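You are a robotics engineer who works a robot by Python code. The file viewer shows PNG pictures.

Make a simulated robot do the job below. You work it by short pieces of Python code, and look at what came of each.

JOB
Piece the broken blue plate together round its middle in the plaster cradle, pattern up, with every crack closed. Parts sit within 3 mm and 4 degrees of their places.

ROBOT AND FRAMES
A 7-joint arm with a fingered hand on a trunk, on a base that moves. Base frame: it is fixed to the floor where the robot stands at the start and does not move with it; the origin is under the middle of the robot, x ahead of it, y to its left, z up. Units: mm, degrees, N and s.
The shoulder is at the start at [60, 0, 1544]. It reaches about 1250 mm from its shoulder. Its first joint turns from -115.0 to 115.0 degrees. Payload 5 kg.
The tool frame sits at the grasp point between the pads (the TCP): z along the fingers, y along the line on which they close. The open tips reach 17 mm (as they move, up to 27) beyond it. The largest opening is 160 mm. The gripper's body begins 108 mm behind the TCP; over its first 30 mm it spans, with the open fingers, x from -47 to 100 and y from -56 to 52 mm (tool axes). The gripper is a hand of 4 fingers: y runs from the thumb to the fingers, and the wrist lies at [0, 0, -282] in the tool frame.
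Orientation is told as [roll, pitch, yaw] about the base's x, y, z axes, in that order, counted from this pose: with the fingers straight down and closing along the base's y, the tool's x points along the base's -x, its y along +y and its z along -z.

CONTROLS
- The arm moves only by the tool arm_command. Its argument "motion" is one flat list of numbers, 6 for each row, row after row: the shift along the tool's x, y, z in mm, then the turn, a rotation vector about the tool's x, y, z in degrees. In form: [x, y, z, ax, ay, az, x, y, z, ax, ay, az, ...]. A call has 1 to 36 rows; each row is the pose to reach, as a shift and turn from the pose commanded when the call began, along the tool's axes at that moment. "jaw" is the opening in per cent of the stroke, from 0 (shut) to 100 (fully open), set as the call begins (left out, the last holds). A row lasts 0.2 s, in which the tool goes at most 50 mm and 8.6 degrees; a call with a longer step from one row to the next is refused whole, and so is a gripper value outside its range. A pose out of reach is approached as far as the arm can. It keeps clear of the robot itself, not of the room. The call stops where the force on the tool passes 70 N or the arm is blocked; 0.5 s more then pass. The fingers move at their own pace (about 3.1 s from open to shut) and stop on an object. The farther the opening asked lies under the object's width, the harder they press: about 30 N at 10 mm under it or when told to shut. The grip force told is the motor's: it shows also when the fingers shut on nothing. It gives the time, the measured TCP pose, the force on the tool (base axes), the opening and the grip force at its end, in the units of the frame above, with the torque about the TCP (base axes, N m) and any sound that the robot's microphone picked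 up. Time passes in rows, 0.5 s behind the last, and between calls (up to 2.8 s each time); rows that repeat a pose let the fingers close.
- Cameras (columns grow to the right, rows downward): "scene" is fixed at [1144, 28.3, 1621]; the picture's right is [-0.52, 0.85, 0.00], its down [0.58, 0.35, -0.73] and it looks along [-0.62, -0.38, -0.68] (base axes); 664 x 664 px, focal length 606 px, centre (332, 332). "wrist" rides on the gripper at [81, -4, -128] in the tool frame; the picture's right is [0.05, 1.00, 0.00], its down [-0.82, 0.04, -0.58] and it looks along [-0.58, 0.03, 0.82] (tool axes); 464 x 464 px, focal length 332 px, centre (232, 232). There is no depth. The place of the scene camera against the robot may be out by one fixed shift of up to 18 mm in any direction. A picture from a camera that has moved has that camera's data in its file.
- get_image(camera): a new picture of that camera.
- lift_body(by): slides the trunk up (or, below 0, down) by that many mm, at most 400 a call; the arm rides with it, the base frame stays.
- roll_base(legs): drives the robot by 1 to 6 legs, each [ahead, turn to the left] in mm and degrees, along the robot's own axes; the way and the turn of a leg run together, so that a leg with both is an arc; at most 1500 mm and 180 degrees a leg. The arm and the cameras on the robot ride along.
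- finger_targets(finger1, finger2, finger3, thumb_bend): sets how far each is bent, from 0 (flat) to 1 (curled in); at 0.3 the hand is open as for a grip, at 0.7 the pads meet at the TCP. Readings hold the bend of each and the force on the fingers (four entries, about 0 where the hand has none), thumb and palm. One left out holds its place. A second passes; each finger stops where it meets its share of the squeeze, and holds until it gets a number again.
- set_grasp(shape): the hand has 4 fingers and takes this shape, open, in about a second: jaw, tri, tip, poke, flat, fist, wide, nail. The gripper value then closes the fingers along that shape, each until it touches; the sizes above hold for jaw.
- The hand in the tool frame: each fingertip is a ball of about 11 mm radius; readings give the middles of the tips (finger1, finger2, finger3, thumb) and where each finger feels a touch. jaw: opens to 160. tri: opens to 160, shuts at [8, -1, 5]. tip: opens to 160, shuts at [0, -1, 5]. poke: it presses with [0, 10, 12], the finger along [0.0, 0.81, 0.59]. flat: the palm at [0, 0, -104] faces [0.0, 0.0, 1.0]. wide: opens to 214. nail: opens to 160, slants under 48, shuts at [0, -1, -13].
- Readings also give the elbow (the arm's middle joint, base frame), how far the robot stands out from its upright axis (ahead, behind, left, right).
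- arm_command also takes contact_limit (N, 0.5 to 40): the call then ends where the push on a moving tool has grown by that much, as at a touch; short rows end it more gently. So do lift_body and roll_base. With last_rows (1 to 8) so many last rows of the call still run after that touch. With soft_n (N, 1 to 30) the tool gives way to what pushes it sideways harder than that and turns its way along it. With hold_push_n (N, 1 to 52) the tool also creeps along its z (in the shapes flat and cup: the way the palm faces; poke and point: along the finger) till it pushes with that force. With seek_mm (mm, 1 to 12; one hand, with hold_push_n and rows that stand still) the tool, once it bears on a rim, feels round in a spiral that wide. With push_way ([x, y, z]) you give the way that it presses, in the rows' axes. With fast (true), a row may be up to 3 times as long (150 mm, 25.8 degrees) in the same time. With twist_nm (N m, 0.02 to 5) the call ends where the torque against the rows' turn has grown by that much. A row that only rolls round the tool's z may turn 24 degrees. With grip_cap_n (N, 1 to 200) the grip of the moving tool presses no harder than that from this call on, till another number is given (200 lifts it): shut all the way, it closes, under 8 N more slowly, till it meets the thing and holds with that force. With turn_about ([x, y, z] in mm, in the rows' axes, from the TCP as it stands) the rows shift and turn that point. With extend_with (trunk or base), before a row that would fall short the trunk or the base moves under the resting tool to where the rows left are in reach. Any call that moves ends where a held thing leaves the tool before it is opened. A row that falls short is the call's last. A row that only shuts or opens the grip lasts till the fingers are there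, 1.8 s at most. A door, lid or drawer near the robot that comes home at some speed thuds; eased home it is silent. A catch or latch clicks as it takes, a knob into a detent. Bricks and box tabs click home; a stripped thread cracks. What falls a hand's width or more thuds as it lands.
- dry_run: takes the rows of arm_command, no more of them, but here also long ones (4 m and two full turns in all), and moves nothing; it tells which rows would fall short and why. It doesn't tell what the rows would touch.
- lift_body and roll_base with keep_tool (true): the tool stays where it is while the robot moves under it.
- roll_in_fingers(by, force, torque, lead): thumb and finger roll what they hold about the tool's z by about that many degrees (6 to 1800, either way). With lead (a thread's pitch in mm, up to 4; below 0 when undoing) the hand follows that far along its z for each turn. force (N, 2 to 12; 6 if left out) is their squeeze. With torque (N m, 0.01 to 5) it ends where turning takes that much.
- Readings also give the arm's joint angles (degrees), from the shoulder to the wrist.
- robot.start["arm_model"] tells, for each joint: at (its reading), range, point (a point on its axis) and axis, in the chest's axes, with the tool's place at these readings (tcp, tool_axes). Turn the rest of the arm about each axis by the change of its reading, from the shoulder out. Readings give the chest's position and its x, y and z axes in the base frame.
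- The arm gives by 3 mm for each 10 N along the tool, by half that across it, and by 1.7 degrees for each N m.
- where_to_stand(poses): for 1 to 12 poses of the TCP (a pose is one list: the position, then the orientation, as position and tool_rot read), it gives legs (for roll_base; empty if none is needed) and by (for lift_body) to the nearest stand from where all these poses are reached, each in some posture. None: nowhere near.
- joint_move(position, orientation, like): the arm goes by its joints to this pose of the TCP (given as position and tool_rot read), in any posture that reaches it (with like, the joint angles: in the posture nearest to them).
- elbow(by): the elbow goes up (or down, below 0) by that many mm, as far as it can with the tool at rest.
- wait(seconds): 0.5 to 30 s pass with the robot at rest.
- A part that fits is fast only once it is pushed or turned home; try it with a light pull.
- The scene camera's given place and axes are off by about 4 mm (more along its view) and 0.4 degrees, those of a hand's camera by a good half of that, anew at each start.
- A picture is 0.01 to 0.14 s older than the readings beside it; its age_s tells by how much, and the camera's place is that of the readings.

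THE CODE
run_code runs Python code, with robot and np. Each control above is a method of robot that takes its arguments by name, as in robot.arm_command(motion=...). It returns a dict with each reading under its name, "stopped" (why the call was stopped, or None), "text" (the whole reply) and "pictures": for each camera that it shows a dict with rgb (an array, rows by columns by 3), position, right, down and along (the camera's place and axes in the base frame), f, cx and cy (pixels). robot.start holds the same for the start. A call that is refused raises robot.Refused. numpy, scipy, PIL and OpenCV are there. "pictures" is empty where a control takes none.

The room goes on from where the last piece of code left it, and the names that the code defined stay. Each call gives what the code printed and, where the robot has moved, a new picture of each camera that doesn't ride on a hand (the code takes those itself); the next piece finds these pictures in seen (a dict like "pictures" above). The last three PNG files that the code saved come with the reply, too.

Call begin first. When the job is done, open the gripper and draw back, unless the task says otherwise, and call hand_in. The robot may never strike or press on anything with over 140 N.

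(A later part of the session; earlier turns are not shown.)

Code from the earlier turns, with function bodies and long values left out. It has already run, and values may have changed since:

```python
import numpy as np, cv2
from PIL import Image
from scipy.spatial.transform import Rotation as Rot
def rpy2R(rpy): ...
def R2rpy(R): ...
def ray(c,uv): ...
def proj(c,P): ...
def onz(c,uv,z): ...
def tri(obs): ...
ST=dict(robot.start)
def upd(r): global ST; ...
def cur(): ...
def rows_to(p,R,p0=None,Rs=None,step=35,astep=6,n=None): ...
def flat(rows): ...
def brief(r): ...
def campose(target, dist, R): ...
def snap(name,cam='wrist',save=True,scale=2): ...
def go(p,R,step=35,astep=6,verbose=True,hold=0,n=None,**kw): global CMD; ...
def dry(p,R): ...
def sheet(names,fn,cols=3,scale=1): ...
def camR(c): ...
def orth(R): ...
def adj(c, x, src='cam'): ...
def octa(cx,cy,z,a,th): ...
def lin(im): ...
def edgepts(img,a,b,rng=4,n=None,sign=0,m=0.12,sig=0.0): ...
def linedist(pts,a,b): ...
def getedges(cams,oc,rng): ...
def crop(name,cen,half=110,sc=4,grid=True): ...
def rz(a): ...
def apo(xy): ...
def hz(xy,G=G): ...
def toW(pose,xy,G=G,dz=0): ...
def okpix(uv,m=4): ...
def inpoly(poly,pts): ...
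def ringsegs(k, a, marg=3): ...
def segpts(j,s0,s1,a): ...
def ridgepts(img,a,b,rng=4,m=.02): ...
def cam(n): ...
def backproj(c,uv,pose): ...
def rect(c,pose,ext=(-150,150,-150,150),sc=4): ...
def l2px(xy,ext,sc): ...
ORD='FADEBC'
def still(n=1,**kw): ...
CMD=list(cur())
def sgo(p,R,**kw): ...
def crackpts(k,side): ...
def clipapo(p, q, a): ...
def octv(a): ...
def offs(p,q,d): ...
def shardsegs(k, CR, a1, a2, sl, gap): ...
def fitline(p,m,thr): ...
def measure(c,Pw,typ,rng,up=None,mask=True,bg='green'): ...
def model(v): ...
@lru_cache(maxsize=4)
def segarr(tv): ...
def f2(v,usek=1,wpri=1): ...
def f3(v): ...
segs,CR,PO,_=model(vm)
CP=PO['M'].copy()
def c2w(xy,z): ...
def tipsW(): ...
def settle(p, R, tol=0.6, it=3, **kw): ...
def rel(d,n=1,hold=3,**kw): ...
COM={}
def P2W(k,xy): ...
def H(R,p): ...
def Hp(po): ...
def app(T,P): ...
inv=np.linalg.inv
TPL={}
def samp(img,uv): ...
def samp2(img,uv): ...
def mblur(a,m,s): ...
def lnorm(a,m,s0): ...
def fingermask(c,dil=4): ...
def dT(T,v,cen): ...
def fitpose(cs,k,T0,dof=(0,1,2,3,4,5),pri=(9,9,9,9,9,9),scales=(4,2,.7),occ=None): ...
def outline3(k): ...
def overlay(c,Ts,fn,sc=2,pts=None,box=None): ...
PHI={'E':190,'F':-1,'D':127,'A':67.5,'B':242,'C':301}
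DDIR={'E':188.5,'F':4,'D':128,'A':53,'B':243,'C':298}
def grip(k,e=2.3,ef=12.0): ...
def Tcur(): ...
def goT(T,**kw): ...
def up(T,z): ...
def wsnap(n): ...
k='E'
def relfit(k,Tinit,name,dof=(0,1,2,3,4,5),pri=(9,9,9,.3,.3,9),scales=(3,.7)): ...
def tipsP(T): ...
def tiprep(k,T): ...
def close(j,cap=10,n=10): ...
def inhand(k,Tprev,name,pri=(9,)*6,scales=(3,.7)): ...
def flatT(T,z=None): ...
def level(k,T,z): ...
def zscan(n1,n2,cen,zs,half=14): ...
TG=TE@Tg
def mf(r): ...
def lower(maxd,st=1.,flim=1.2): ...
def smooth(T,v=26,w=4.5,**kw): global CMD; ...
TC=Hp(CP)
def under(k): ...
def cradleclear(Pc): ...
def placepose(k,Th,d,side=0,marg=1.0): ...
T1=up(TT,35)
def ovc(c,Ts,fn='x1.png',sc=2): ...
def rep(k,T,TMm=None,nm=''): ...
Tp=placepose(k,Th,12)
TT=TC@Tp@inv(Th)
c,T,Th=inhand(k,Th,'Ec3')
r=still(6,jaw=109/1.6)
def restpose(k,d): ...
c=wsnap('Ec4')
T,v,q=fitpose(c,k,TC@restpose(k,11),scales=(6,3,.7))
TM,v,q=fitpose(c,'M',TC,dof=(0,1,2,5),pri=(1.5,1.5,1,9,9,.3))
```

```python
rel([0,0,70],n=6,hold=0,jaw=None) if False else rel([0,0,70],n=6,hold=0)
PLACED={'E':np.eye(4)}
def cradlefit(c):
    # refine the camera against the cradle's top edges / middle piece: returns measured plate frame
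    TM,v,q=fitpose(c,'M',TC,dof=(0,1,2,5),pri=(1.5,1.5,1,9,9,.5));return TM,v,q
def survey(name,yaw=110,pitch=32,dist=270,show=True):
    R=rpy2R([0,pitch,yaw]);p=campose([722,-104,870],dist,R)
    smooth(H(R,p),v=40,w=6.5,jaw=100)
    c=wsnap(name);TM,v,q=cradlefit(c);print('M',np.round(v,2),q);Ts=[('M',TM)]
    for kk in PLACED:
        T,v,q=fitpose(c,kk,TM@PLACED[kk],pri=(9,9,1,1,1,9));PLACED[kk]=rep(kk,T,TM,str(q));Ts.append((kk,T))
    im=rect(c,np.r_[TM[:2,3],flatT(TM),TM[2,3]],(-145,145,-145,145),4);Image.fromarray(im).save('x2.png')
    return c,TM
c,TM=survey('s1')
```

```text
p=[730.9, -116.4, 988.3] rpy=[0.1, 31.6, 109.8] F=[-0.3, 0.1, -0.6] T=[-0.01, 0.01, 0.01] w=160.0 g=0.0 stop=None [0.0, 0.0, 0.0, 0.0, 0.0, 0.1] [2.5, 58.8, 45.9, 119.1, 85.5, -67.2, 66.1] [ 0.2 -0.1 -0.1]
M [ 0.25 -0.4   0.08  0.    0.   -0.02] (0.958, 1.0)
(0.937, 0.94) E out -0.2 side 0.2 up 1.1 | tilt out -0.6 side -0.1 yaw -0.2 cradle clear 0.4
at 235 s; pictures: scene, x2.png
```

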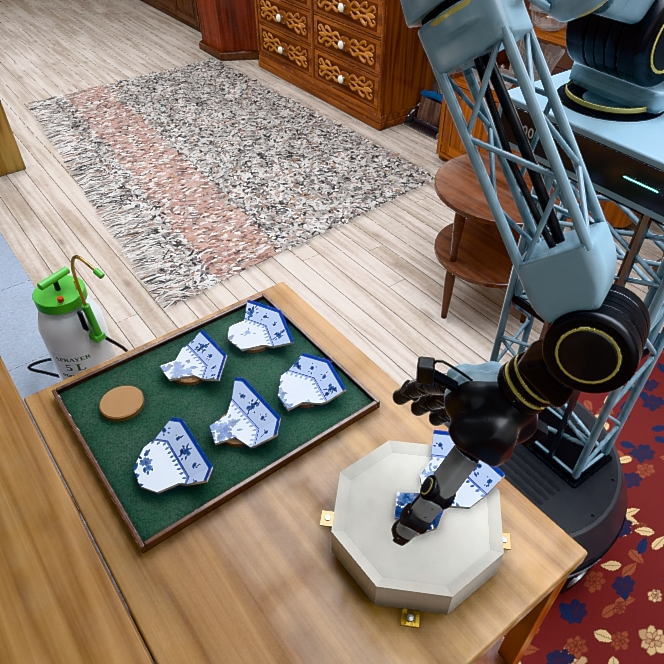

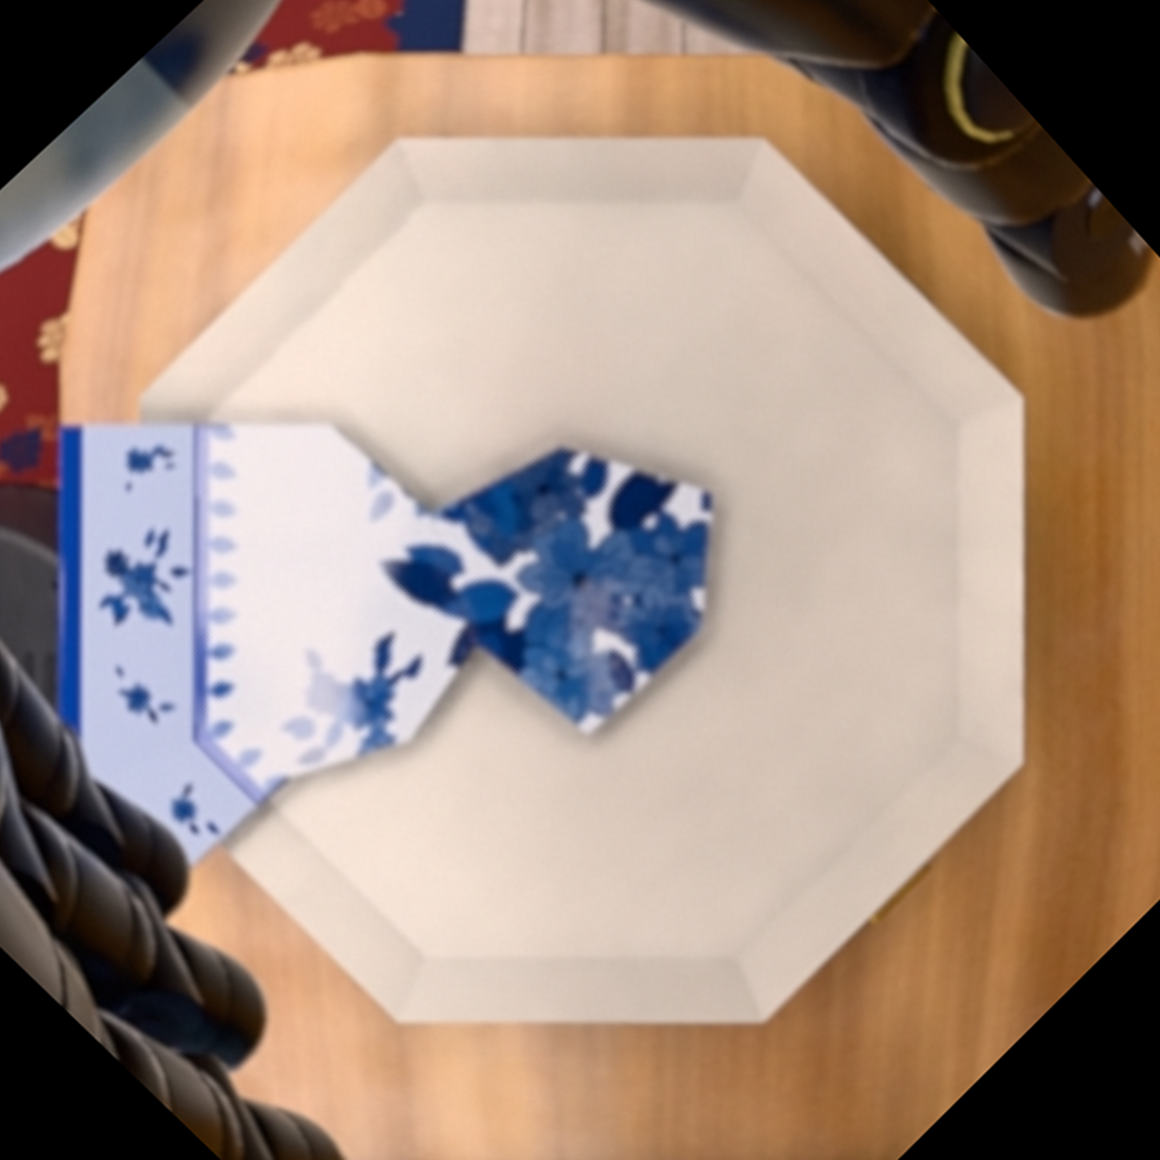

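```python
def pick_approach(k,extra=0):
    global TG,TS0
    TS0=Hp(PO[k]);Tg,gi=grip(k,e=-3.6,ef=14.8);TG=TS0@Tg
    smooth(up(TG,125),v=40,w=6.5,jaw=(gi['open']-1+extra)/1.6)
    smooth(up(TG,32))
    settle(up(TG,32)[:3,3],TG[:3,:3],tol=.8)
    c,T,v,q=relfit(k,TS0,k+'h');print(np.round(v,2),q);tiprep(k,T)
    # aim by the picture: where the tool should be, given the shard as seen
    Tl=level(k,T,app(T,TPL[k]['c'])[2]);e=(Tl@Tg)[:3,3]+[0,0,32]-cur()[0];print('corr',np.round(e,1))
    r=go(CMD[0]+e-[0,0,12],CMD[1],step=5,hold=2)
    r=go(CMD[0]-[0,0,15],CMD[1],step=3,contact_limit=3,hold=2);print(r['finger forces'],r.get('touch'))
    c,T,v,q=relfit(k,TS0,k+'h2');print(np.round(v,2),q);tiprep(k,T)
    ovc(c,[(k,T)]);return T
def pick_close(k,T,cap=7):
    global Th
    need=tipsP(T)[3,2]+3.9;d=0
    assert need<9
    while d<need-.01:
        s_=min(1.3 if need-d>2 else .8,need-d);r=rel([0,0,-s_],hold=2);d+=s_
        print('  z',r['position'][2],r['finger forces'],r.get('touch'))
        if max(r['finger forces'])>.35: break
    c,T,v,q=relfit(k,TS0,k+'h3');print(np.round(v,2),q);tiprep(k,T)
    tp=tipsP(T)
    if tp[3,2]>-3 and max(r['finger forces'])<=.35:
        r=rel([0,0,-(tp[3,2]+3.7)],hold=2);print('  z',r['position'][2],r['finger forces'],r.get('touch'))
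        c,T,v,q=relfit(k,TS0,k+'h3');tiprep(k,T);tp=tipsP(T)
    if tp[3,2]>-2.5: print('too high, not closing');ovc(c,[(k,T)]);return
    Th=inv(Tcur())@T
    r=close(50,cap=cap,n=8)
    c,T,Th=inhand(k,Th,k+'g')
    if tipsP(T)[3,2]>-.8: print('thumb high, not lifting');ovc(c,[(k,T)]);return
    r=rel([0,0,7.],n=4,hold=2)
    r=upd(robot.wait(seconds=2));print(brief(r),r['finger forces'],r.get('touch'))
    c,T,Th=inhand(k,Th,k+'g2');ovc(c,[(k,T)])
k='F'
smooth(H(rpy2R([5,10,80]),[740,-200,1000]),v=40,w=6.5)
T=pick_approach(k)
```

```text
p=[738.6, -200.1, 1000.9] rpy=[5.2, 10.0, 80.1] F=[0.4, 0.0, -0.4] T=[0.06, 0.01, 0.0] w=160.0 g=0.0 stop=None [0.0, 0.0, 0.0, 0.1, 0.0, 0.1] [22.1, 61.4, 53.8, 108.0, 111.1, -61.2, 56.5] [-1.4 -0.1  0.9]
p=[830.4, -467.3, 981.1] rpy=[9.7, -0.3, 65.0] F=[-0.3, 0.4, -0.4] T=[0.0, 0.0, 0.01] w=110.0 g=0.1 stop=None [0.0, 0.0, 0.1, 0.0, 0.1, 0.0] [32.5, 75.0, 54.2, 70.7, 123.8, -72.0, 26.7] [-0.1 -2.6 -2.3]
p=[828.4, -466.0, 886.7] rpy=[10.0, -0.1, 65.1] F=[-0.8, -0.6, -0.2] T=[-0.02, -0.02, 0.0] w=110.0 g=0.1 stop=None [0.1, 0.0, 0.0, 0.1, 0.0, 0.1] [30.7, 81.8, 51.2, 67.4, 120.9, -67.5, 26.3] [-2.1 -1.3 -3.7]
settled [ 0.3 -1.7  0.2] [0.27 0.1  0.11] [0.1, -0.1, -0.3]
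[-0.65  1.34  0.29 -0.07 -0.12  0.05] (0.985, 1.0)
tip gaps [5.5 3.9 3.  4.7] tip z [49.3 48.2 48.7 27.4]
corr [-0.3  0.3  0.1]
p=[830.1, -464.5, 878.1] rpy=[9.5, 0.1, 64.9] F=[0.4, -0.3, 0.3] T=[0.01, 0.03, -0.02] w=110.0 g=0.2 stop=None | err [-1.   0.8 -2.1] [ 0.15 -0.09  0.07]
p=[830.0, -465.6, 862.2] rpy=[9.5, 0.1, 64.9] F=[0.6, -0.4, -0.1] T=[0.06, -0.03, 0.01] w=110.0 g=0.1 stop=None | err [-1.1 -0.3 -3. ] [ 0.15 -0.09  0.07]
[0.0, 0.1, 0.0, 0.1, 0.0, 0.0] None
[-0.33  0.98 -1.32 -0.11 -0.11 -0.11] (0.977, 1.0)
tip gaps [6.2 4.6 3.7 4.2] tip z [22.1 20.8 21.2  1.1]
at 247 s; pictures: scene, x1.png
```

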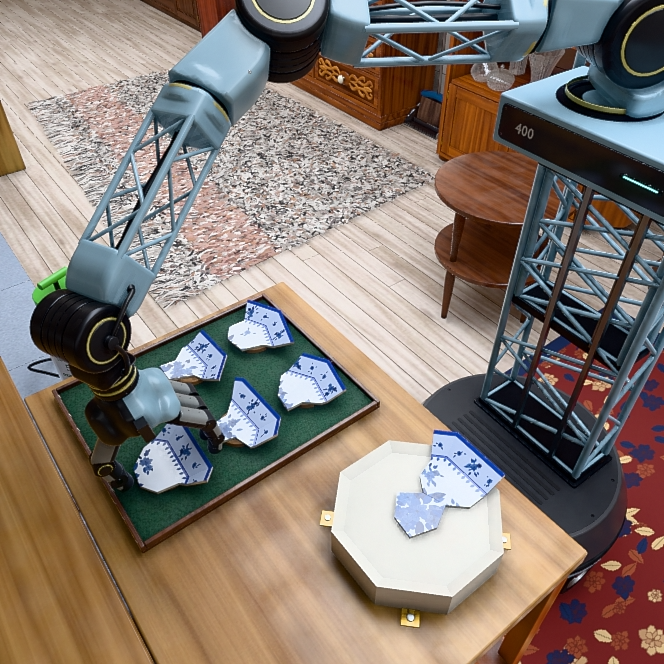

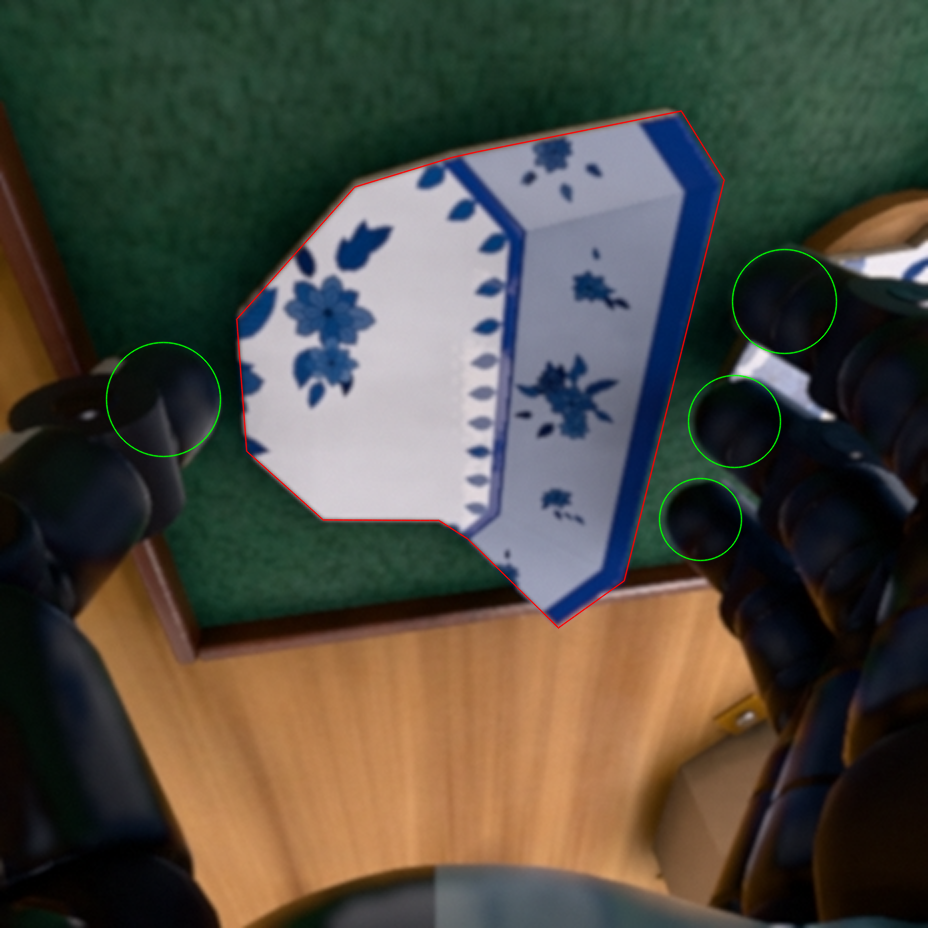

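```python
pick_close(k,T)
```

```text
z 860.8 [0.0, 0.0, 0.0, 0.0, 0.1, 0.0] None
  z 859.2 [0.0, 0.1, 0.0, 0.0, 0.0, 0.1] None
  z 859.1 [0.0, 0.0, 0.1, 0.0, 0.0, 0.0] None
  z 857.8 [0.0, 0.0, 0.0, 0.0, 0.0, 0.0] None
  z 858.0 [0.1, 0.0, 0.1, 0.0, 0.0, 0.1] None
[ 1.41 -0.11 -0.51 -0.11 -0.11 -0.08] (0.974, 1.0)
tip gaps [5.8 4.2 3.3 4.6] tip z [17.1 15.8 16.2 -3.9]
p=[829.2, -463.9, 858.3] rpy=[9.4, 0.1, 64.9] F=[-0.2, 0.2, 1.1] T=[-0.05, -0.08, 0.01] w=92.6 g=7.1 stop=None [2.2, 2.6, 2.6, 0.0, 6.6, 0.0] [[30.0, 56.1, 7.0], [-0.2, 55.9, 5.8], [-30.6, 55.7, 5.8], [0.3, -62.0, 4.1]] [[29.6, 47.7, 5.4], [-1.0, 46.2, 4.6], [-29.7, 48.4, 5.2], [-1.2, -52.8, 5.6]]
Fg d [-1.6 -0.1 -0.2 -0.1 -0.6 -0.1] (0.978, 1.0) tilt [ -0.2  -0.6 155.8] com [ 823.  -461.   846.5]
tip gaps [-2.1 -2.9 -3.6 -2.8] tip z [13.7 14.7 14.5 -1.6]
p=[829.3, -464.2, 865.7] rpy=[9.5, 0.1, 64.9] F=[0.4, 0.9, -1.8] T=[0.0, 0.0, 0.01] w=92.2 g=7.0 stop=None [2.1, 2.4, 2.4, 0.0, 6.9, 0.0] [[29.6, 45.5, 5.1], [-0.2, 47.3, 5.2], [-30.5, 47.1, 5.1], [-1.4, -52.3, 6.3]]
Fg2 d [-0.2 -0.  -0.3 -0.  -0.3 -0. ] (0.979, 1.0) tilt [ -0.2  -1.  155.8] com [ 823.3 -461.4  853.6]
tip gaps [-3.5 -2.7 -3.3 -3. ] tip z [14.5 14.7 14.5 -1. ]
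at 256 s; pictures: scene, x1.png
```

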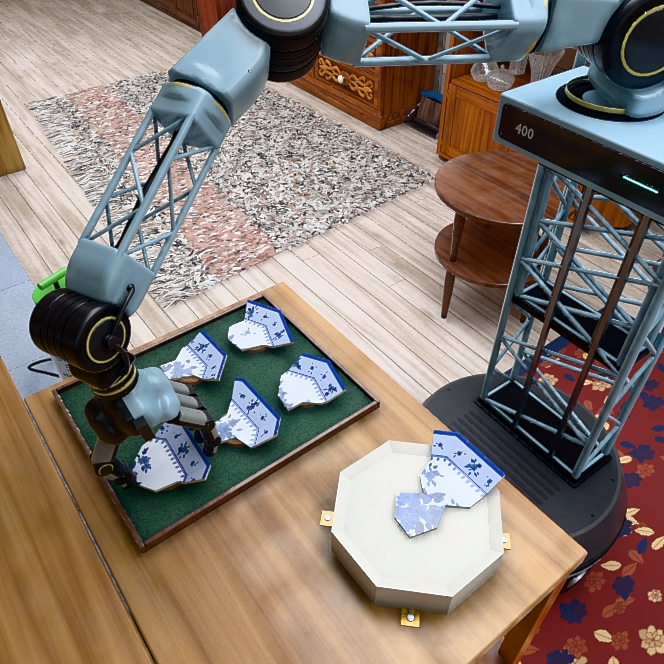

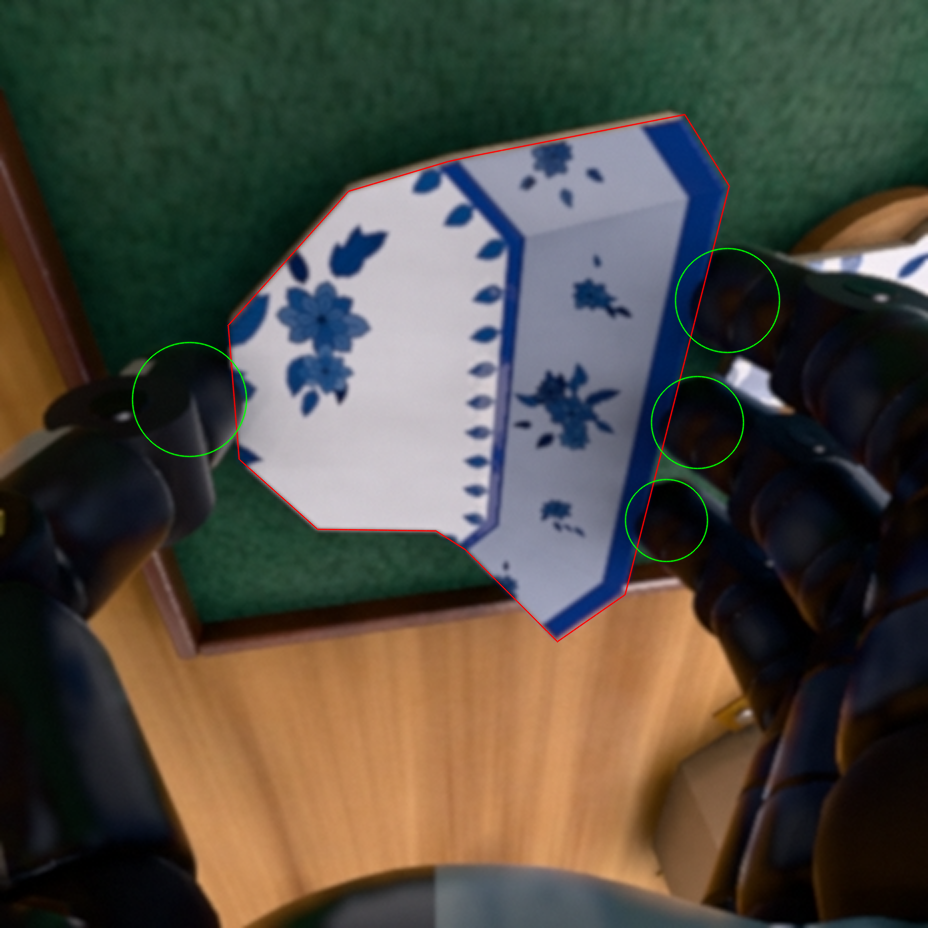

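```python
r=rel([0,0,-7.],n=5,hold=2);print(brief(r))
r=still(5,jaw=(98.2+4)/1.6);print(brief(r),r['finger forces'],r['fingertips'])
c,T,v,q=relfit(k,TS0,k+'h4');print(np.round(v,2),q);tiprep(k,T)
for i in range(4):
    r=rel([0,0,-.7],hold=2);print('  z',r['position'][2],r['finger forces'],r.get('touch'))
    if max(r['finger forces'])>.35: break
c,T,v,q=relfit(k,TS0,k+'h5');print(np.round(v,2),q);tiprep(k,T)
```

```text
p=[830.7, -464.4, 859.7] rpy=[9.4, 0.1, 64.9] F=[-1.3, 0.4, 0.3] T=[0.01, -0.09, -0.02] w=92.3 g=7.0 stop=None
p=[830.6, -464.4, 859.6] rpy=[9.5, 0.1, 64.9] F=[0.2, 0.7, 0.4] T=[0.0, 0.02, 0.01] w=102.3 g=0.0 stop=None [0.0, 0.1, 0.1, 0.0, 0.0, 0.1] [[30.6, 61.4, 6.7], [-0.1, 61.9, 6.0], [-30.2, 62.4, 6.0], [-0.4, -64.3, 3.7]]
[-1.8  -0.27  0.56 -0.11 -0.12 -0.2 ] (0.978, 1.0)
tip gaps [ 3.2  3.1  3.1 -0.8] tip z [15.6 16.3 16.2 -2. ]
  z 857.4 [0.1, 0.0, 0.0, 0.1, 0.5, 0.0] [None, None, None, [-1.0, -52.9, 5.9]]
[-2.34 -0.17 -0.47 -0.11 -0.13 -0.21] (0.978, 1.0)
tip gaps [ 3.5  3.4  3.5 -1. ] tip z [14.4 15.1 15.1 -3.2]
at 260 s; pictures: scene
```

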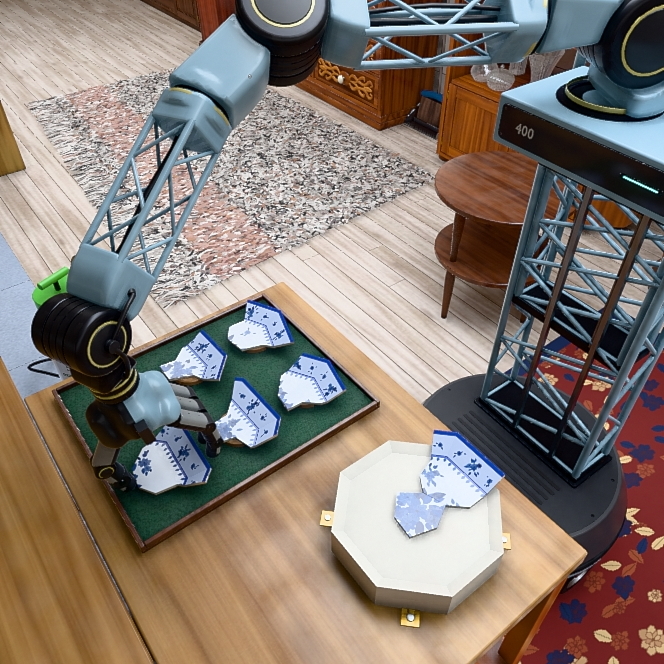

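```python
def ydir():
    y=CMD[1][:,1].copy();y[2]=0;return y/np.linalg.norm(y)
def felttouch(r):
    t=r.get('touch');return t is not None and t[3] is not None and t[3][2]>12
rel(-ydir()*1.5,hold=2)
for i in range(3):
    r=rel([0,0,-.6],hold=2);print('  z',r['position'][2],r['finger forces'],r.get('touch'))
    if felttouch(r) or max(r['finger forces'][:3])>.35: break
def grab(k,cap=7):
    global Th
    c,T,v,q=relfit(k,TS0,k+'h5');print(np.round(v,2),q);tiprep(k,T)
    Th=inv(Tcur())@T
    r=close(50,cap=cap,n=8)
    c,T,Th=inhand(k,Th,k+'g')
    if tipsP(T)[3,2]>-1.2: print('thumb high, not lifting');ovc(c,[(k,T)]);return
    r=rel([0,0,7.],n=4,hold=2)
    r=upd(robot.wait(seconds=2));print(brief(r),r['finger forces'],r.get('touch'))
    c,T,Th=inhand(k,Th,k+'g2');ovc(c,[(k,T)])
grab(k)
```

```text
z 857.0 [0.1, 0.0, 0.0, 0.1, 0.0, 0.1] None
  z 857.0 [0.0, 0.0, 0.0, 0.0, 0.1, 0.0] None
  z 855.4 [0.0, 0.1, 0.1, 0.0, 1.6, 0.1] [None, None, None, [-1.9, -72.8, 17.6]]
[-1.59 -0.09 -1.13 -0.11 -0.12 -0.07] (0.974, 1.0)
tip gaps [1.4 1.3 1.3 1.5] tip z [12.9 13.5 13.5 -5. ]
p=[831.8, -465.9, 855.3] rpy=[9.3, 0.1, 65.0] F=[1.8, 0.4, 1.0] T=[-0.07, -0.15, -0.03] w=95.3 g=7.3 stop=None [1.8, 1.9, 2.3, 0.0, 7.2, 0.0] [[29.8, 58.0, 6.0], [-0.6, 58.6, 6.4], [-29.9, 57.3, 5.7], [-0.2, -60.4, 3.9]] [[29.5, 49.2, 5.3], [-0.5, 49.2, 5.2], [-30.0, 50.2, 5.6], [-0.9, -52.0, 7.4]]
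Fg d [ 0.4 -0.2  0.2 -0.1 -0.6 -0. ] (0.975, 1.0) tilt [ -0.2  -0.7 155.9] com [ 824.1 -461.4  845.9]
tip gaps [-2.3 -2.1 -4.  -2.3] tip z [12.4 11.9 12.3 -3.3]
p=[832.0, -464.8, 862.3] rpy=[9.5, 0.1, 65.0] F=[-0.7, -0.3, -1.2] T=[-0.02, -0.03, -0.01] w=94.9 g=7.0 stop=None [1.8, 1.7, 2.3, 0.0, 5.9, 0.1] [[30.1, 48.7, 5.6], [0.0, 49.1, 4.9], [-29.8, 50.1, 4.5], [-0.6, -49.9, 6.3]]
Fg2 d [ 0.   0.  -0.3  0.1 -0.3 -0. ] (0.977, 1.0) tilt [-1.000e-01 -1.200e+00  1.559e+02] com [ 824.3 -460.3  852.7]
tip gaps [-2.3 -2.1 -3.9 -2.3] tip z [12.3 11.9 12.3 -2.7]
at 269 s; pictures: scene, x1.png
```

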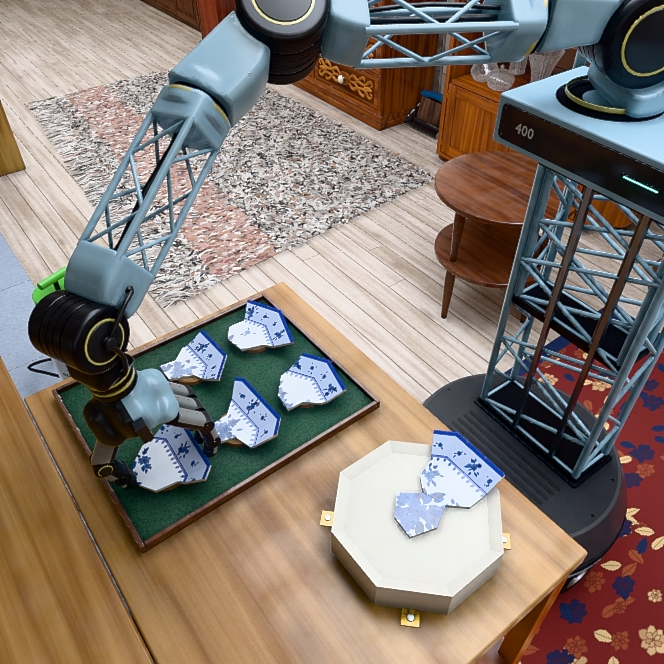

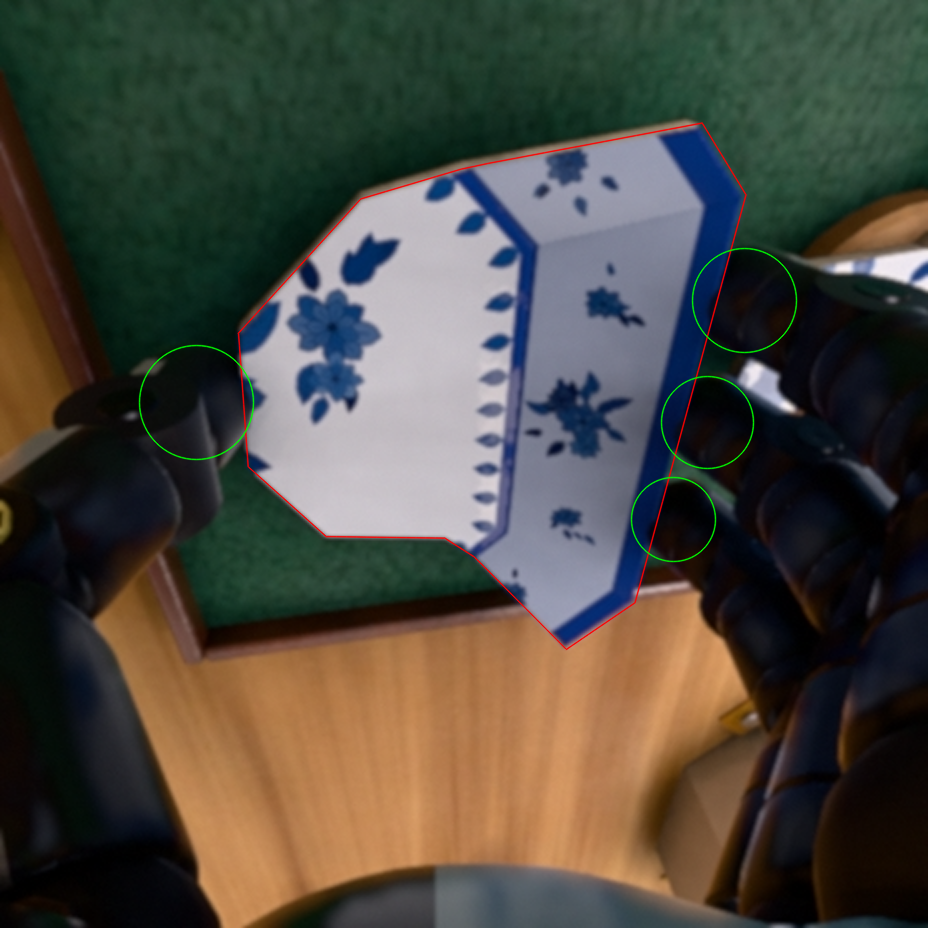

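```python
def carry(k,d,vias,side=0):
    global Th,TT
    smooth(up(H(CMD[1],CMD[0]),80))
    c,T,Th=inhand(k,Th,k+'c')
    for p,yaw in vias:
        smooth(H(rpy2R([7,0,yaw]),p))
    Tp=placepose(k,Th,d,side,marg=0.3);TT=up(TC@Tp@inv(Th),.8);print(np.round(TT[:3,3],1),R2rpy(TT[:3,:3]).round(1))
    smooth(up(TT,50))
    c,T,Th=inhand(k,Th,k+'c0')
    Tp=placepose(k,Th,d,side,marg=0.3);TT=up(TC@Tp@inv(Th),.8)
    smooth(up(TT,15));settle(up(TT,15)[:3,3],TT[:3,:3],tol=1.)
    look(k,k+'c1')
def look(k,name):
    global Th
    c,T,Th=inhand(k,Th,name)
    TM,v,q=fitpose(c,'M',TC,dof=(0,1,2,5),pri=(1.5,1.5,1,9,9,.3));print('M',np.round(v,2),q);Tr=rep(k,T,TM)
    print('thumb over middle',tipsP(TM)[3].round(1))
    ovc(c,[(k,T),('M',TM)]+[(j,TM@PLACED[j]) for j in PLACED]);return Tr
rows=rows_to([800,-300,945],rpy2R([7,0,155]),CMD[0],CMD[1],n=8)+rows_to([815,-140,940],rpy2R([2,0,240]),CMD[0],CMD[1],n=1)
print(robot.dry_run(motion=flat(rows))['text'][:300])
carry(k,12,[([800,-330,945],130),([810,-220,945],190)])
```

```text
every row is in reach
fingertips at the last pose, as now bent (base frame): [[879.0, -143.0, 935.0], [864.0, -169.0, 935.0], [849.0, -195.0, 935.0], [762.0, -110.0, 934.0]]
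p=[832.7, -467.2, 942.7] rpy=[9.5, 0.1, 65.0] F=[0.1, 0.6, -1.9] T=[0.02, -0.01, -0.01] w=94.9 g=7.0 stop=None [1.9, 1.8, 2.3, 0.0, 6.0, 0.1] [31.6, 77.7, 52.9, 69.4, 122.2, -69.9, 26.9] [ 0.2 -1.3 -2. ]
Fc d [-0.  -0.  -0.1 -0.  -0.  -0. ] (0.978, 1.0) tilt [-1.000e-01 -1.200e+00  1.559e+02] com [ 825.  -462.7  933. ]
tip gaps [-2.3 -2.1 -3.9 -2.3] tip z [12.4 12.  12.4 -2.6]
p=[800.0, -329.3, 944.2] rpy=[7.1, -0.2, 130.1] F=[-0.3, -0.3, -1.1] T=[0.03, -0.01, -0.01] w=94.9 g=7.4 stop=None [1.9, 1.8, 2.4, 0.1, 5.8, 0.1] [31.0, 73.6, 57.3, 92.8, 106.4, -64.8, -10.6] [ 0.   0.7 -0.8]
p=[810.3, -220.0, 943.9] rpy=[6.9, 0.2, -169.8] F=[-0.2, 0.8, -1.2] T=[0.0, 0.01, -0.02] w=94.9 g=7.3 stop=None [1.8, 1.8, 2.3, 0.0, 5.7, 0.0] [26.1, 74.1, 60.1, 101.2, 95.5, -62.4, -52.3] [ 0.3  0.  -1.1]
tilt 7.4 inner underside above floor 14.6 com apo 101.5
[ 810.8 -134.1  890. ] [   0.9    0.2 -112.1]
p=[811.0, -135.7, 939.0] rpy=[0.8, 0.4, -112.2] F=[-0.3, 0.0, -0.6] T=[0.0, 0.03, 0.02] w=94.9 g=7.1 stop=None [1.8, 1.8, 2.3, 0.0, 5.7, 0.0] [24.0, 79.0, 64.8, 101.4, 95.9, -62.8, -107.0] [ 0.2 -1.6 -1. ]
Fc0 d [-0.1 -0.1 -0.2  0.2 -0.  -0.1] (0.945, 1.0) tilt [  0.5   7.4 -21.3] com [ 817.3 -139.2  927.9]
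tip gaps [-2.2 -2.  -3.8 -2.4] tip z [12.5 12.2 12.7 -2.4]
tilt 7.2 inner underside above floor 14.4 com apo 101.5
p=[808.6, -132.4, 905.1] rpy=[0.8, 0.4, -112.2] F=[0.5, -0.1, -1.4] T=[0.0, -0.01, 0.02] w=94.9 g=7.1 stop=None [1.7, 1.7, 2.3, 0.0, 5.7, 0.1] [23.1, 81.1, 62.6, 100.5, 93.7, -61.0, -106.1] [-2.3  1.6  0. ]
settled [-0.8 -1.2 -0.2] [ 0.03 -0.06 -0.31] [0.2, 1.1, -1.8]
Fc1 d [-0. -0. -0. -0. -0. -0.] (0.945, 1.0) tilt [  0.1   7.1 -21.5] com [ 816.4 -138.8  893.8]
tip gaps [-2.2 -2.  -3.7 -2.4] tip z [12.5 12.2 12.7 -2.3]
M [-0.76 -0.62  0.2   0.    0.    0.02] (0.894, 0.54)
 F out 12.7 side -0.9 up 22.7 | tilt out 7.1 side 0.7 yaw -0.4 cradle clear 15.3
thumb over middle [34.2  4.  28.7]
at 287 s; pictures: scene, x1.png
```

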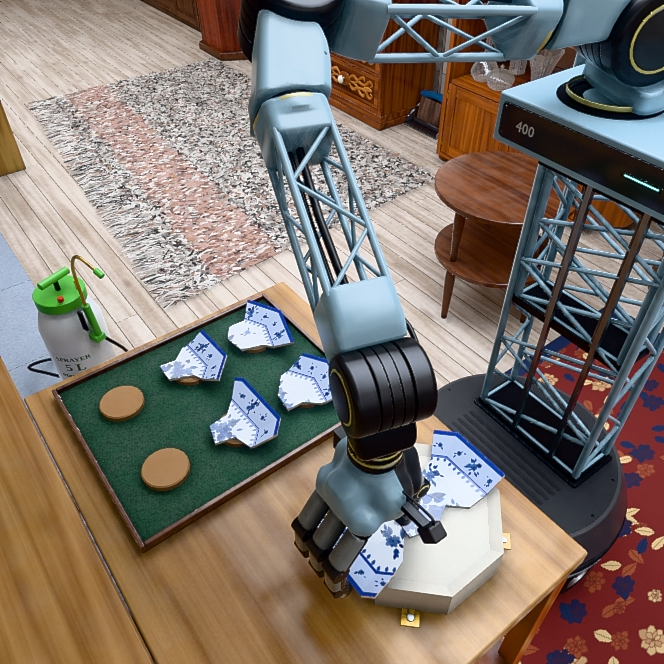

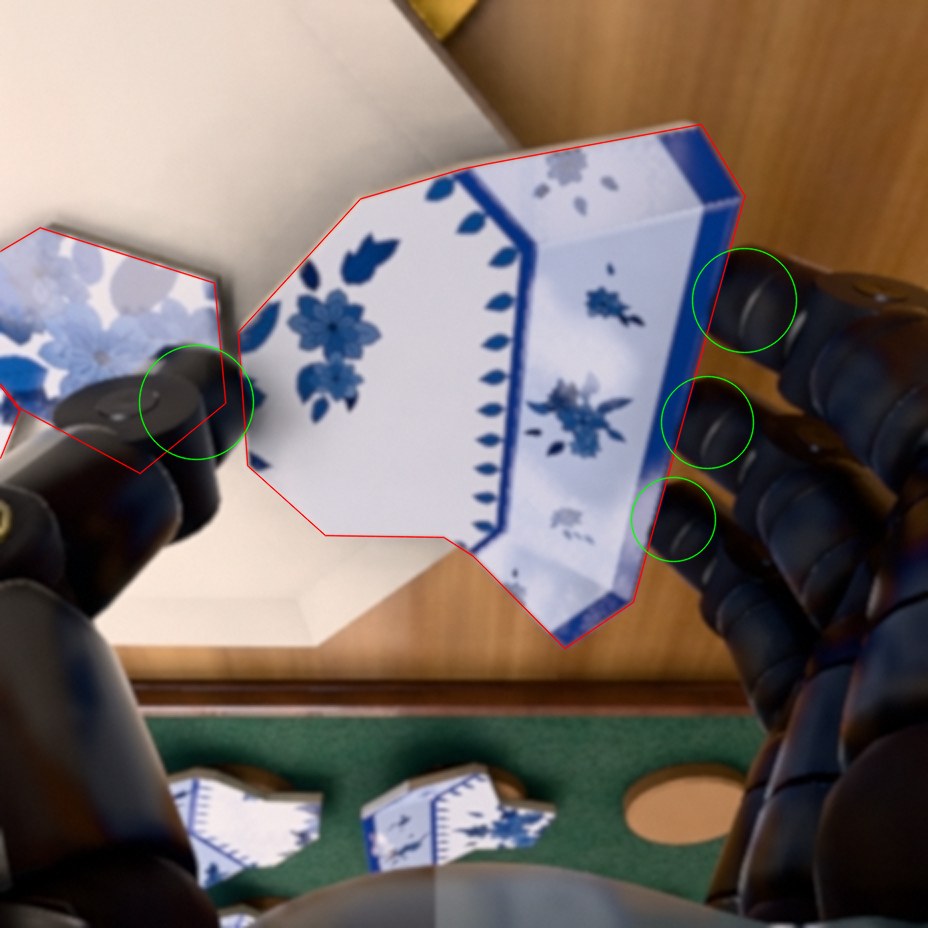

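```python
def trim(k,Tp,dz,name,it=2,tol=.6):
    # visual servo: bring the held shard to Tp raised by dz (plate frame)
    for i in range(it+1):
        Tr=look(k,name)
        cm=np.r_[COM[k],0];e=app(Tp,cm)+[0,0,dz]-app(Tr,cm);er=Rot.from_matrix(Tp[:3,:3]@Tr[:3,:3].T).as_rotvec(degrees=True)
        if i==it or (np.linalg.norm(e[:2])<tol and abs(e[2])<1.2 and abs(er[2])<.35): break
        er=er*[.6,.6,.9];Rw=Rot.from_rotvec(TC[:3,:3]@er,degrees=True).as_matrix();cw=app(TC@Tr,cm)
        p=cw+Rw@(CMD[0]-cw)+TC[:3,:3]@e
        r=go(p,Rw@CMD[1],step=3,astep=.7,hold=3,verbose=False)
    return Tr
def seat(k,maxd=7,thr=.3):
    for i in range(maxd):
        r=rel([0,0,-1],hold=5);print(r['position'],mf(r),r['finger forces'],r['touch'][3])
        if mf(r)[2]>thr: break
    return look(k,k+'c3')
def release(k):
    w_=ST['gripper_width']
    gi=grip(k)[1]
    r=still(6,jaw=(gi['open']-1)/1.6);print(brief(r),r['finger forces'],r['fingertips'],r.get('touch'),[l for l in r['text'].split('\n') if 'sound' in l or 'heard' in l])
    c=wsnap(k+'c4');TM,v,q=fitpose(c,'M',TC,dof=(0,1,2,5),pri=(1.5,1.5,1,9,9,.3));print('M',np.round(v,2),q)
    best=None
    for d0 in (0,8):
        T,v,q=fitpose(c,k,TM@restpose(k,d0),scales=(5,2.5,.7))
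        if best is None or q[0]>best[1][0]: best=(T,q)
        if q[0]>.9: break
    T,q=best;PLACED[k]=rep(k,T,TM,str(q));tiprep(k,T)
    ovc(c,[('M',TM)]+[(j,TM@PLACED[j]) for j in PLACED])
DDIR['F']=0
Tp=placepose(k,Th,12.5,0,marg=.3)
trim(k,Tp,4.5,'Fc2')
Tr=seat(k)
```

```text
tilt 7.1 inner underside above floor 14.4 com apo 102.0
Fc2 d [-0.  0.  0. -0.  0.  0.] (0.945, 1.0) tilt [  0.1   7.1 -21.5] com [ 816.4 -138.8  893.8]
tip gaps [-2.2 -2.  -3.7 -2.4] tip z [12.5 12.2 12.7 -2.4]
M [-0.77 -0.63  0.18  0.    0.    0.02] (0.894, 0.54)
 F out 12.8 side -0.0 up 22.7 | tilt out 7.1 side 0.2 yaw -0.3 cradle clear 15.3
thumb over middle [34.2  4.  28.7]
Fc2 d [ 0.  0. -0. -0. -0.  0.] (0.945, 1.0) tilt [ -0.2   7.3 -20.9] com [ 818.1 -139.9  882.1]
tip gaps [-2.2 -2.  -3.7 -2.4] tip z [12.5 12.2 12.7 -2.3]
M [ 0.5  -0.94 -0.31  0.    0.    0.04] (0.847, 0.44)
 F out 13.5 side -0.2 up 11.5 | tilt out 7.3 side -0.2 yaw 0.2 cradle clear 3.9
thumb over middle [34.9  3.2 17.8]
Fc2 d [-0.  0.  0. -0.  0. -0.] (0.946, 1.0) tilt [  0.1   7.1 -20.8] com [ 817.1 -138.   883.3]
tip gaps [-2.2 -2.  -3.7 -2.4] tip z [12.6 12.2 12.7 -2.4]
M [-0.21 -0.25 -0.18  0.    0.    0.09] (0.845, 0.45)
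 F out 12.5 side 0.4 up 12.5 | tilt out 7.1 side 0.1 yaw 0.3 cradle clear 5.1
thumb over middle [33.9  3.7 18.6]
[810.9, -133.9, 894.0] [ 0.19 -0.01 -1.03] [1.7, 1.8, 2.3, 0.0, 5.7, 0.1] [-0.6, -49.9, 6.3]
[810.6, -134.8, 892.3] [-0.15 -0.22 -1.15] [1.7, 1.8, 2.3, 0.0, 5.6, 0.0] [-0.5, -49.3, 5.6]
[811.2, -134.0, 892.3] [ 0.2  -0.29 -1.51] [1.6, 1.8, 2.2, 0.0, 5.7, 0.0] [-1.1, -49.4, 5.8]
[811.7, -132.8, 889.9] [ 0.06  0.03 -1.3 ] [1.7, 1.8, 2.2, 0.0, 5.7, 0.0] [-1.2, -50.4, 5.8]
[811.9, -132.8, 889.4] [-0.16 -0.31 -1.06] [1.8, 1.8, 2.3, 0.0, 5.9, 0.0] [-1.7, -50.3, 5.6]
[811.8, -133.7, 888.0] [-0.5   0.15 -0.13] [1.7, 1.9, 2.2, 0.0, 6.1, 0.0] [-1.2, -49.5, 6.4]
[811.8, -133.7, 887.7] [-0.26 -0.02  2.61] [1.7, 1.7, 2.2, 0.0, 7.3, 0.1] [-0.8, -51.8, 7.2]
Fc3 d [-0.1 -0.1  0.4 -0.2 -0.2 -0. ] (0.946, 1.0) tilt [ -0.1   7.  -20.9] com [ 818.1 -137.3  877. ]
tip gaps [-2.1 -1.8 -3.6 -2.5] tip z [12.1 11.6 12.  -2.6]
M [ 0.9   0.32 -0.81  0.    0.    0.03] (0.814, 0.37)
 F out 12.1 side 1.0 up 6.9 | tilt out 7.0 side -0.1 yaw 0.3 cradle clear -0.2
thumb over middle [33.6  4.3 12.5]
at 299 s; pictures: scene, x1.png
```

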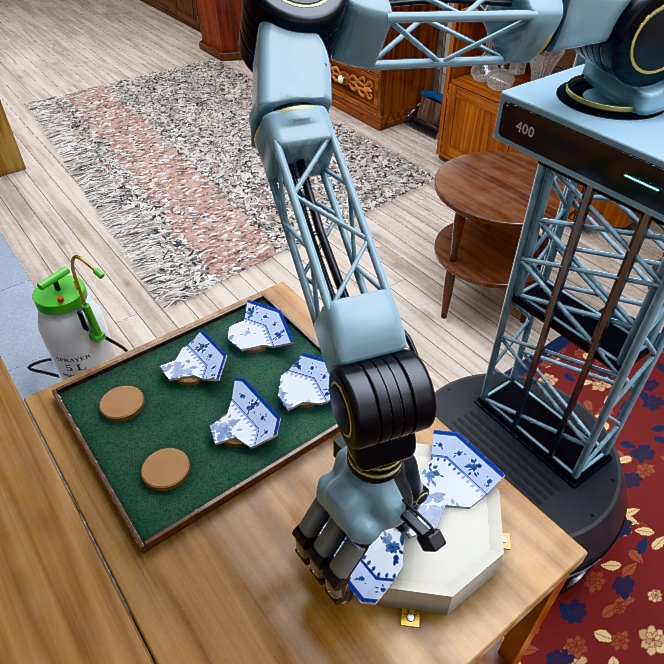

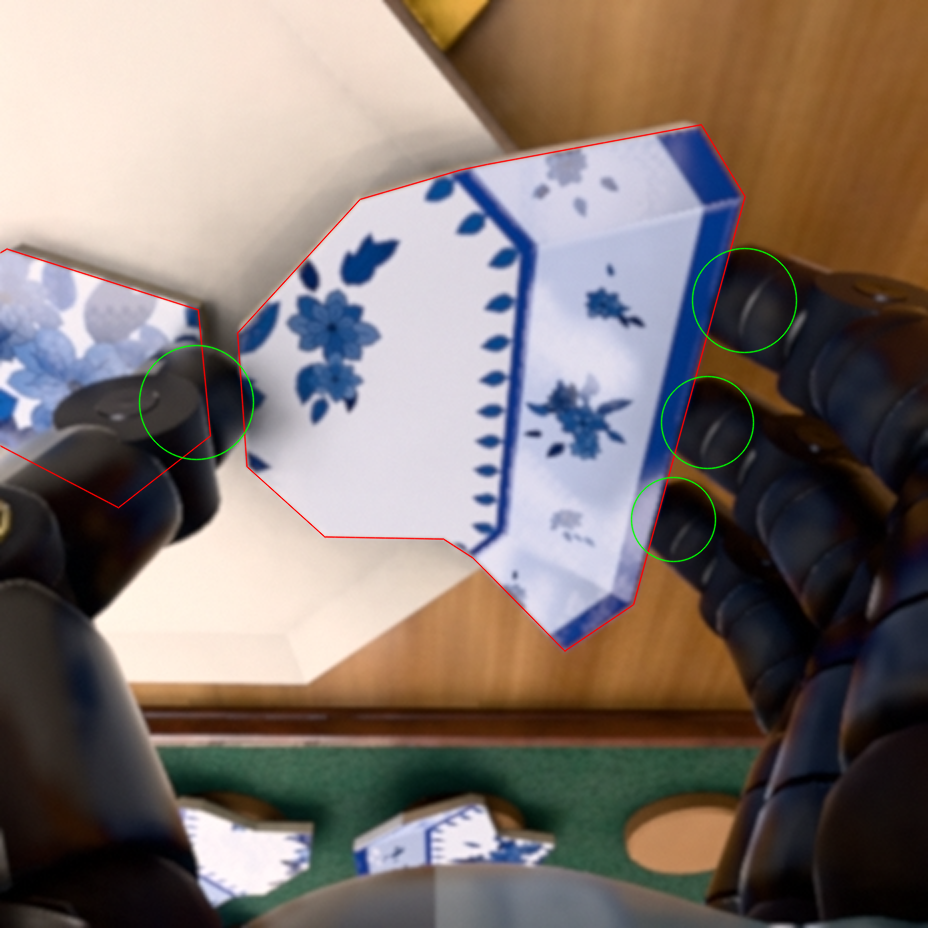

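```python
def cdir(k,out=0,side=0,up_=0):
    dd=np.radians(DDIR[k]);u=np.array([np.cos(dd),np.sin(dd),0]);w=np.array([-u[1],u[0],0]);return TC[:3,:3]@(u*out+w*side)+[0,0,up_]
r=rel(cdir(k,0,-.8,.9),hold=5);print(r['position'],mf(r),r['finger forces'],r['touch'][3])
Tr=look(k,'Fc3')
release(k)
```

```text
[811.5, -135.0, 889.9] [-0.52  1.32  0.8 ] [1.6, 1.7, 2.1, 0.1, 6.7, 0.1] [-0.9, -50.0, 6.4]
Fc3 d [-0.1  0.1 -0.1 -0.   0.   0. ] (0.946, 1.0) tilt [ -0.1   7.  -20.8] com [ 817.8 -138.4  879.1]
tip gaps [-2.  -1.7 -3.5 -2.6] tip z [12.3 11.8 12.1 -2.4]
M [ 0.17 -0.52 -0.16  0.    0.    0.03] (0.817, 0.4)
 F out 12.9 side 0.7 up 8.3 | tilt out 7.0 side -0.2 yaw 0.3 cradle clear 0.9
thumb over middle [34.5  3.8 14.1]
p=[811.4, -134.8, 889.4] rpy=[0.9, 0.1, -111.8] F=[0.5, 1.0, 1.2] T=[-0.02, 0.13, 0.01] w=109.0 g=0.1 stop=None [0.0, 0.1, 0.1, 0.0, 1.1, 0.0] [[30.2, 65.6, 6.0], [-0.1, 64.6, 6.6], [-30.1, 65.0, 5.3], [-0.3, -67.2, 4.8]] [None, None, None, [-2.1, -74.6, 17.1]] []
M [ 0.16 -0.12 -0.07  0.    0.    0.02] (0.76, 0.31)
(0.914, 1.0) F out 1.3 side 0.3 up 1.5 | tilt out -0.4 side -0.1 yaw 0.1 cradle clear 0.8
tip gaps [18.2 16.9 16.9 -7.5] tip z [11.7 11.  12.2 11.6]
at 303 s; pictures: scene, x1.png
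```

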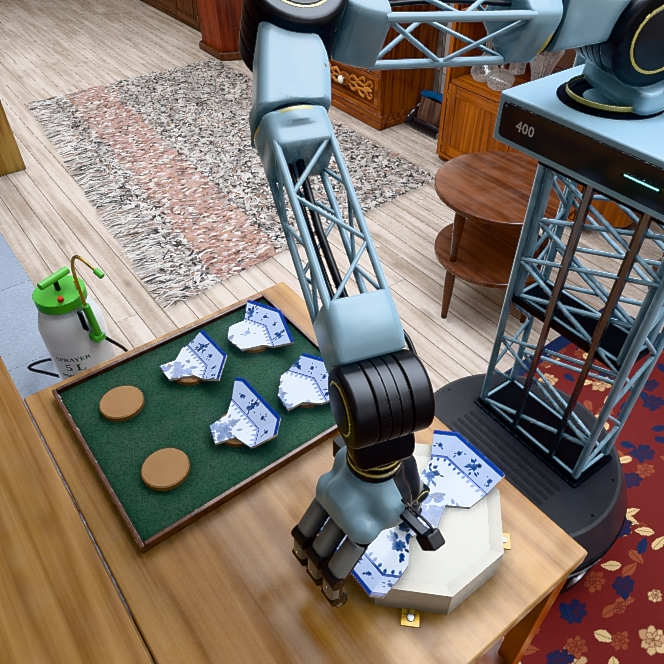

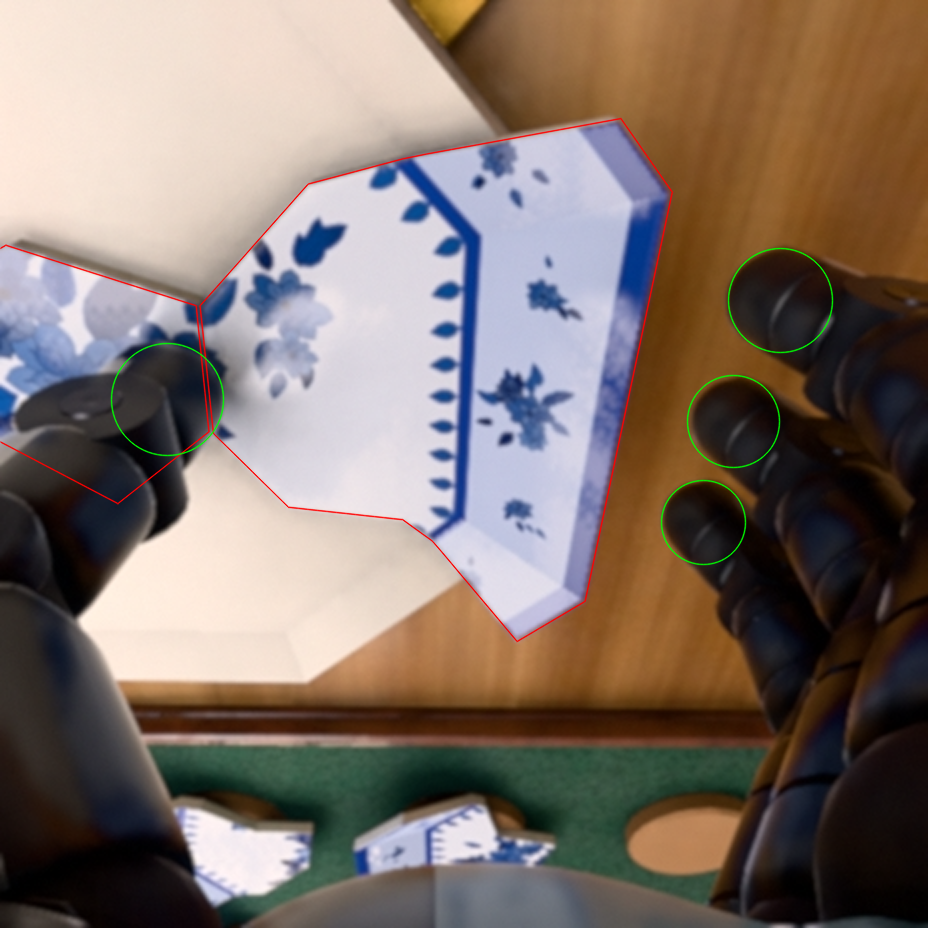

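```python
rel([0,0,70],n=6,hold=0)
c,TM=survey('s2',yaw=200,pitch=32,dist=290)
```

```text
p=[733.9, -92.6, 1007.8] rpy=[-0.1, 31.9, -159.9] F=[0.0, -1.1, -0.3] T=[-0.02, 0.01, -0.03] w=158.8 g=0.0 stop=None [0.0, 0.0, 0.1, 0.1, 0.0, 0.0] [42.9, 82.4, 72.4, 132.9, 54.6, -52.7, -29.1] [-1.3  1.8 -0.5]
M [-0.63  0.23 -0.05  0.    0.    0.1 ] (0.976, 1.0)
(0.941, 1.0) E out -0.3 side 0.2 up 1.1 | tilt out -0.7 side -0.1 yaw -0.1 cradle clear 0.2
(0.959, 1.0) F out 0.4 side 0.2 up 1.2 | tilt out 0.0 side -0.3 yaw 0.3 cradle clear 0.7
at 308 s; pictures: scene, x2.png
```

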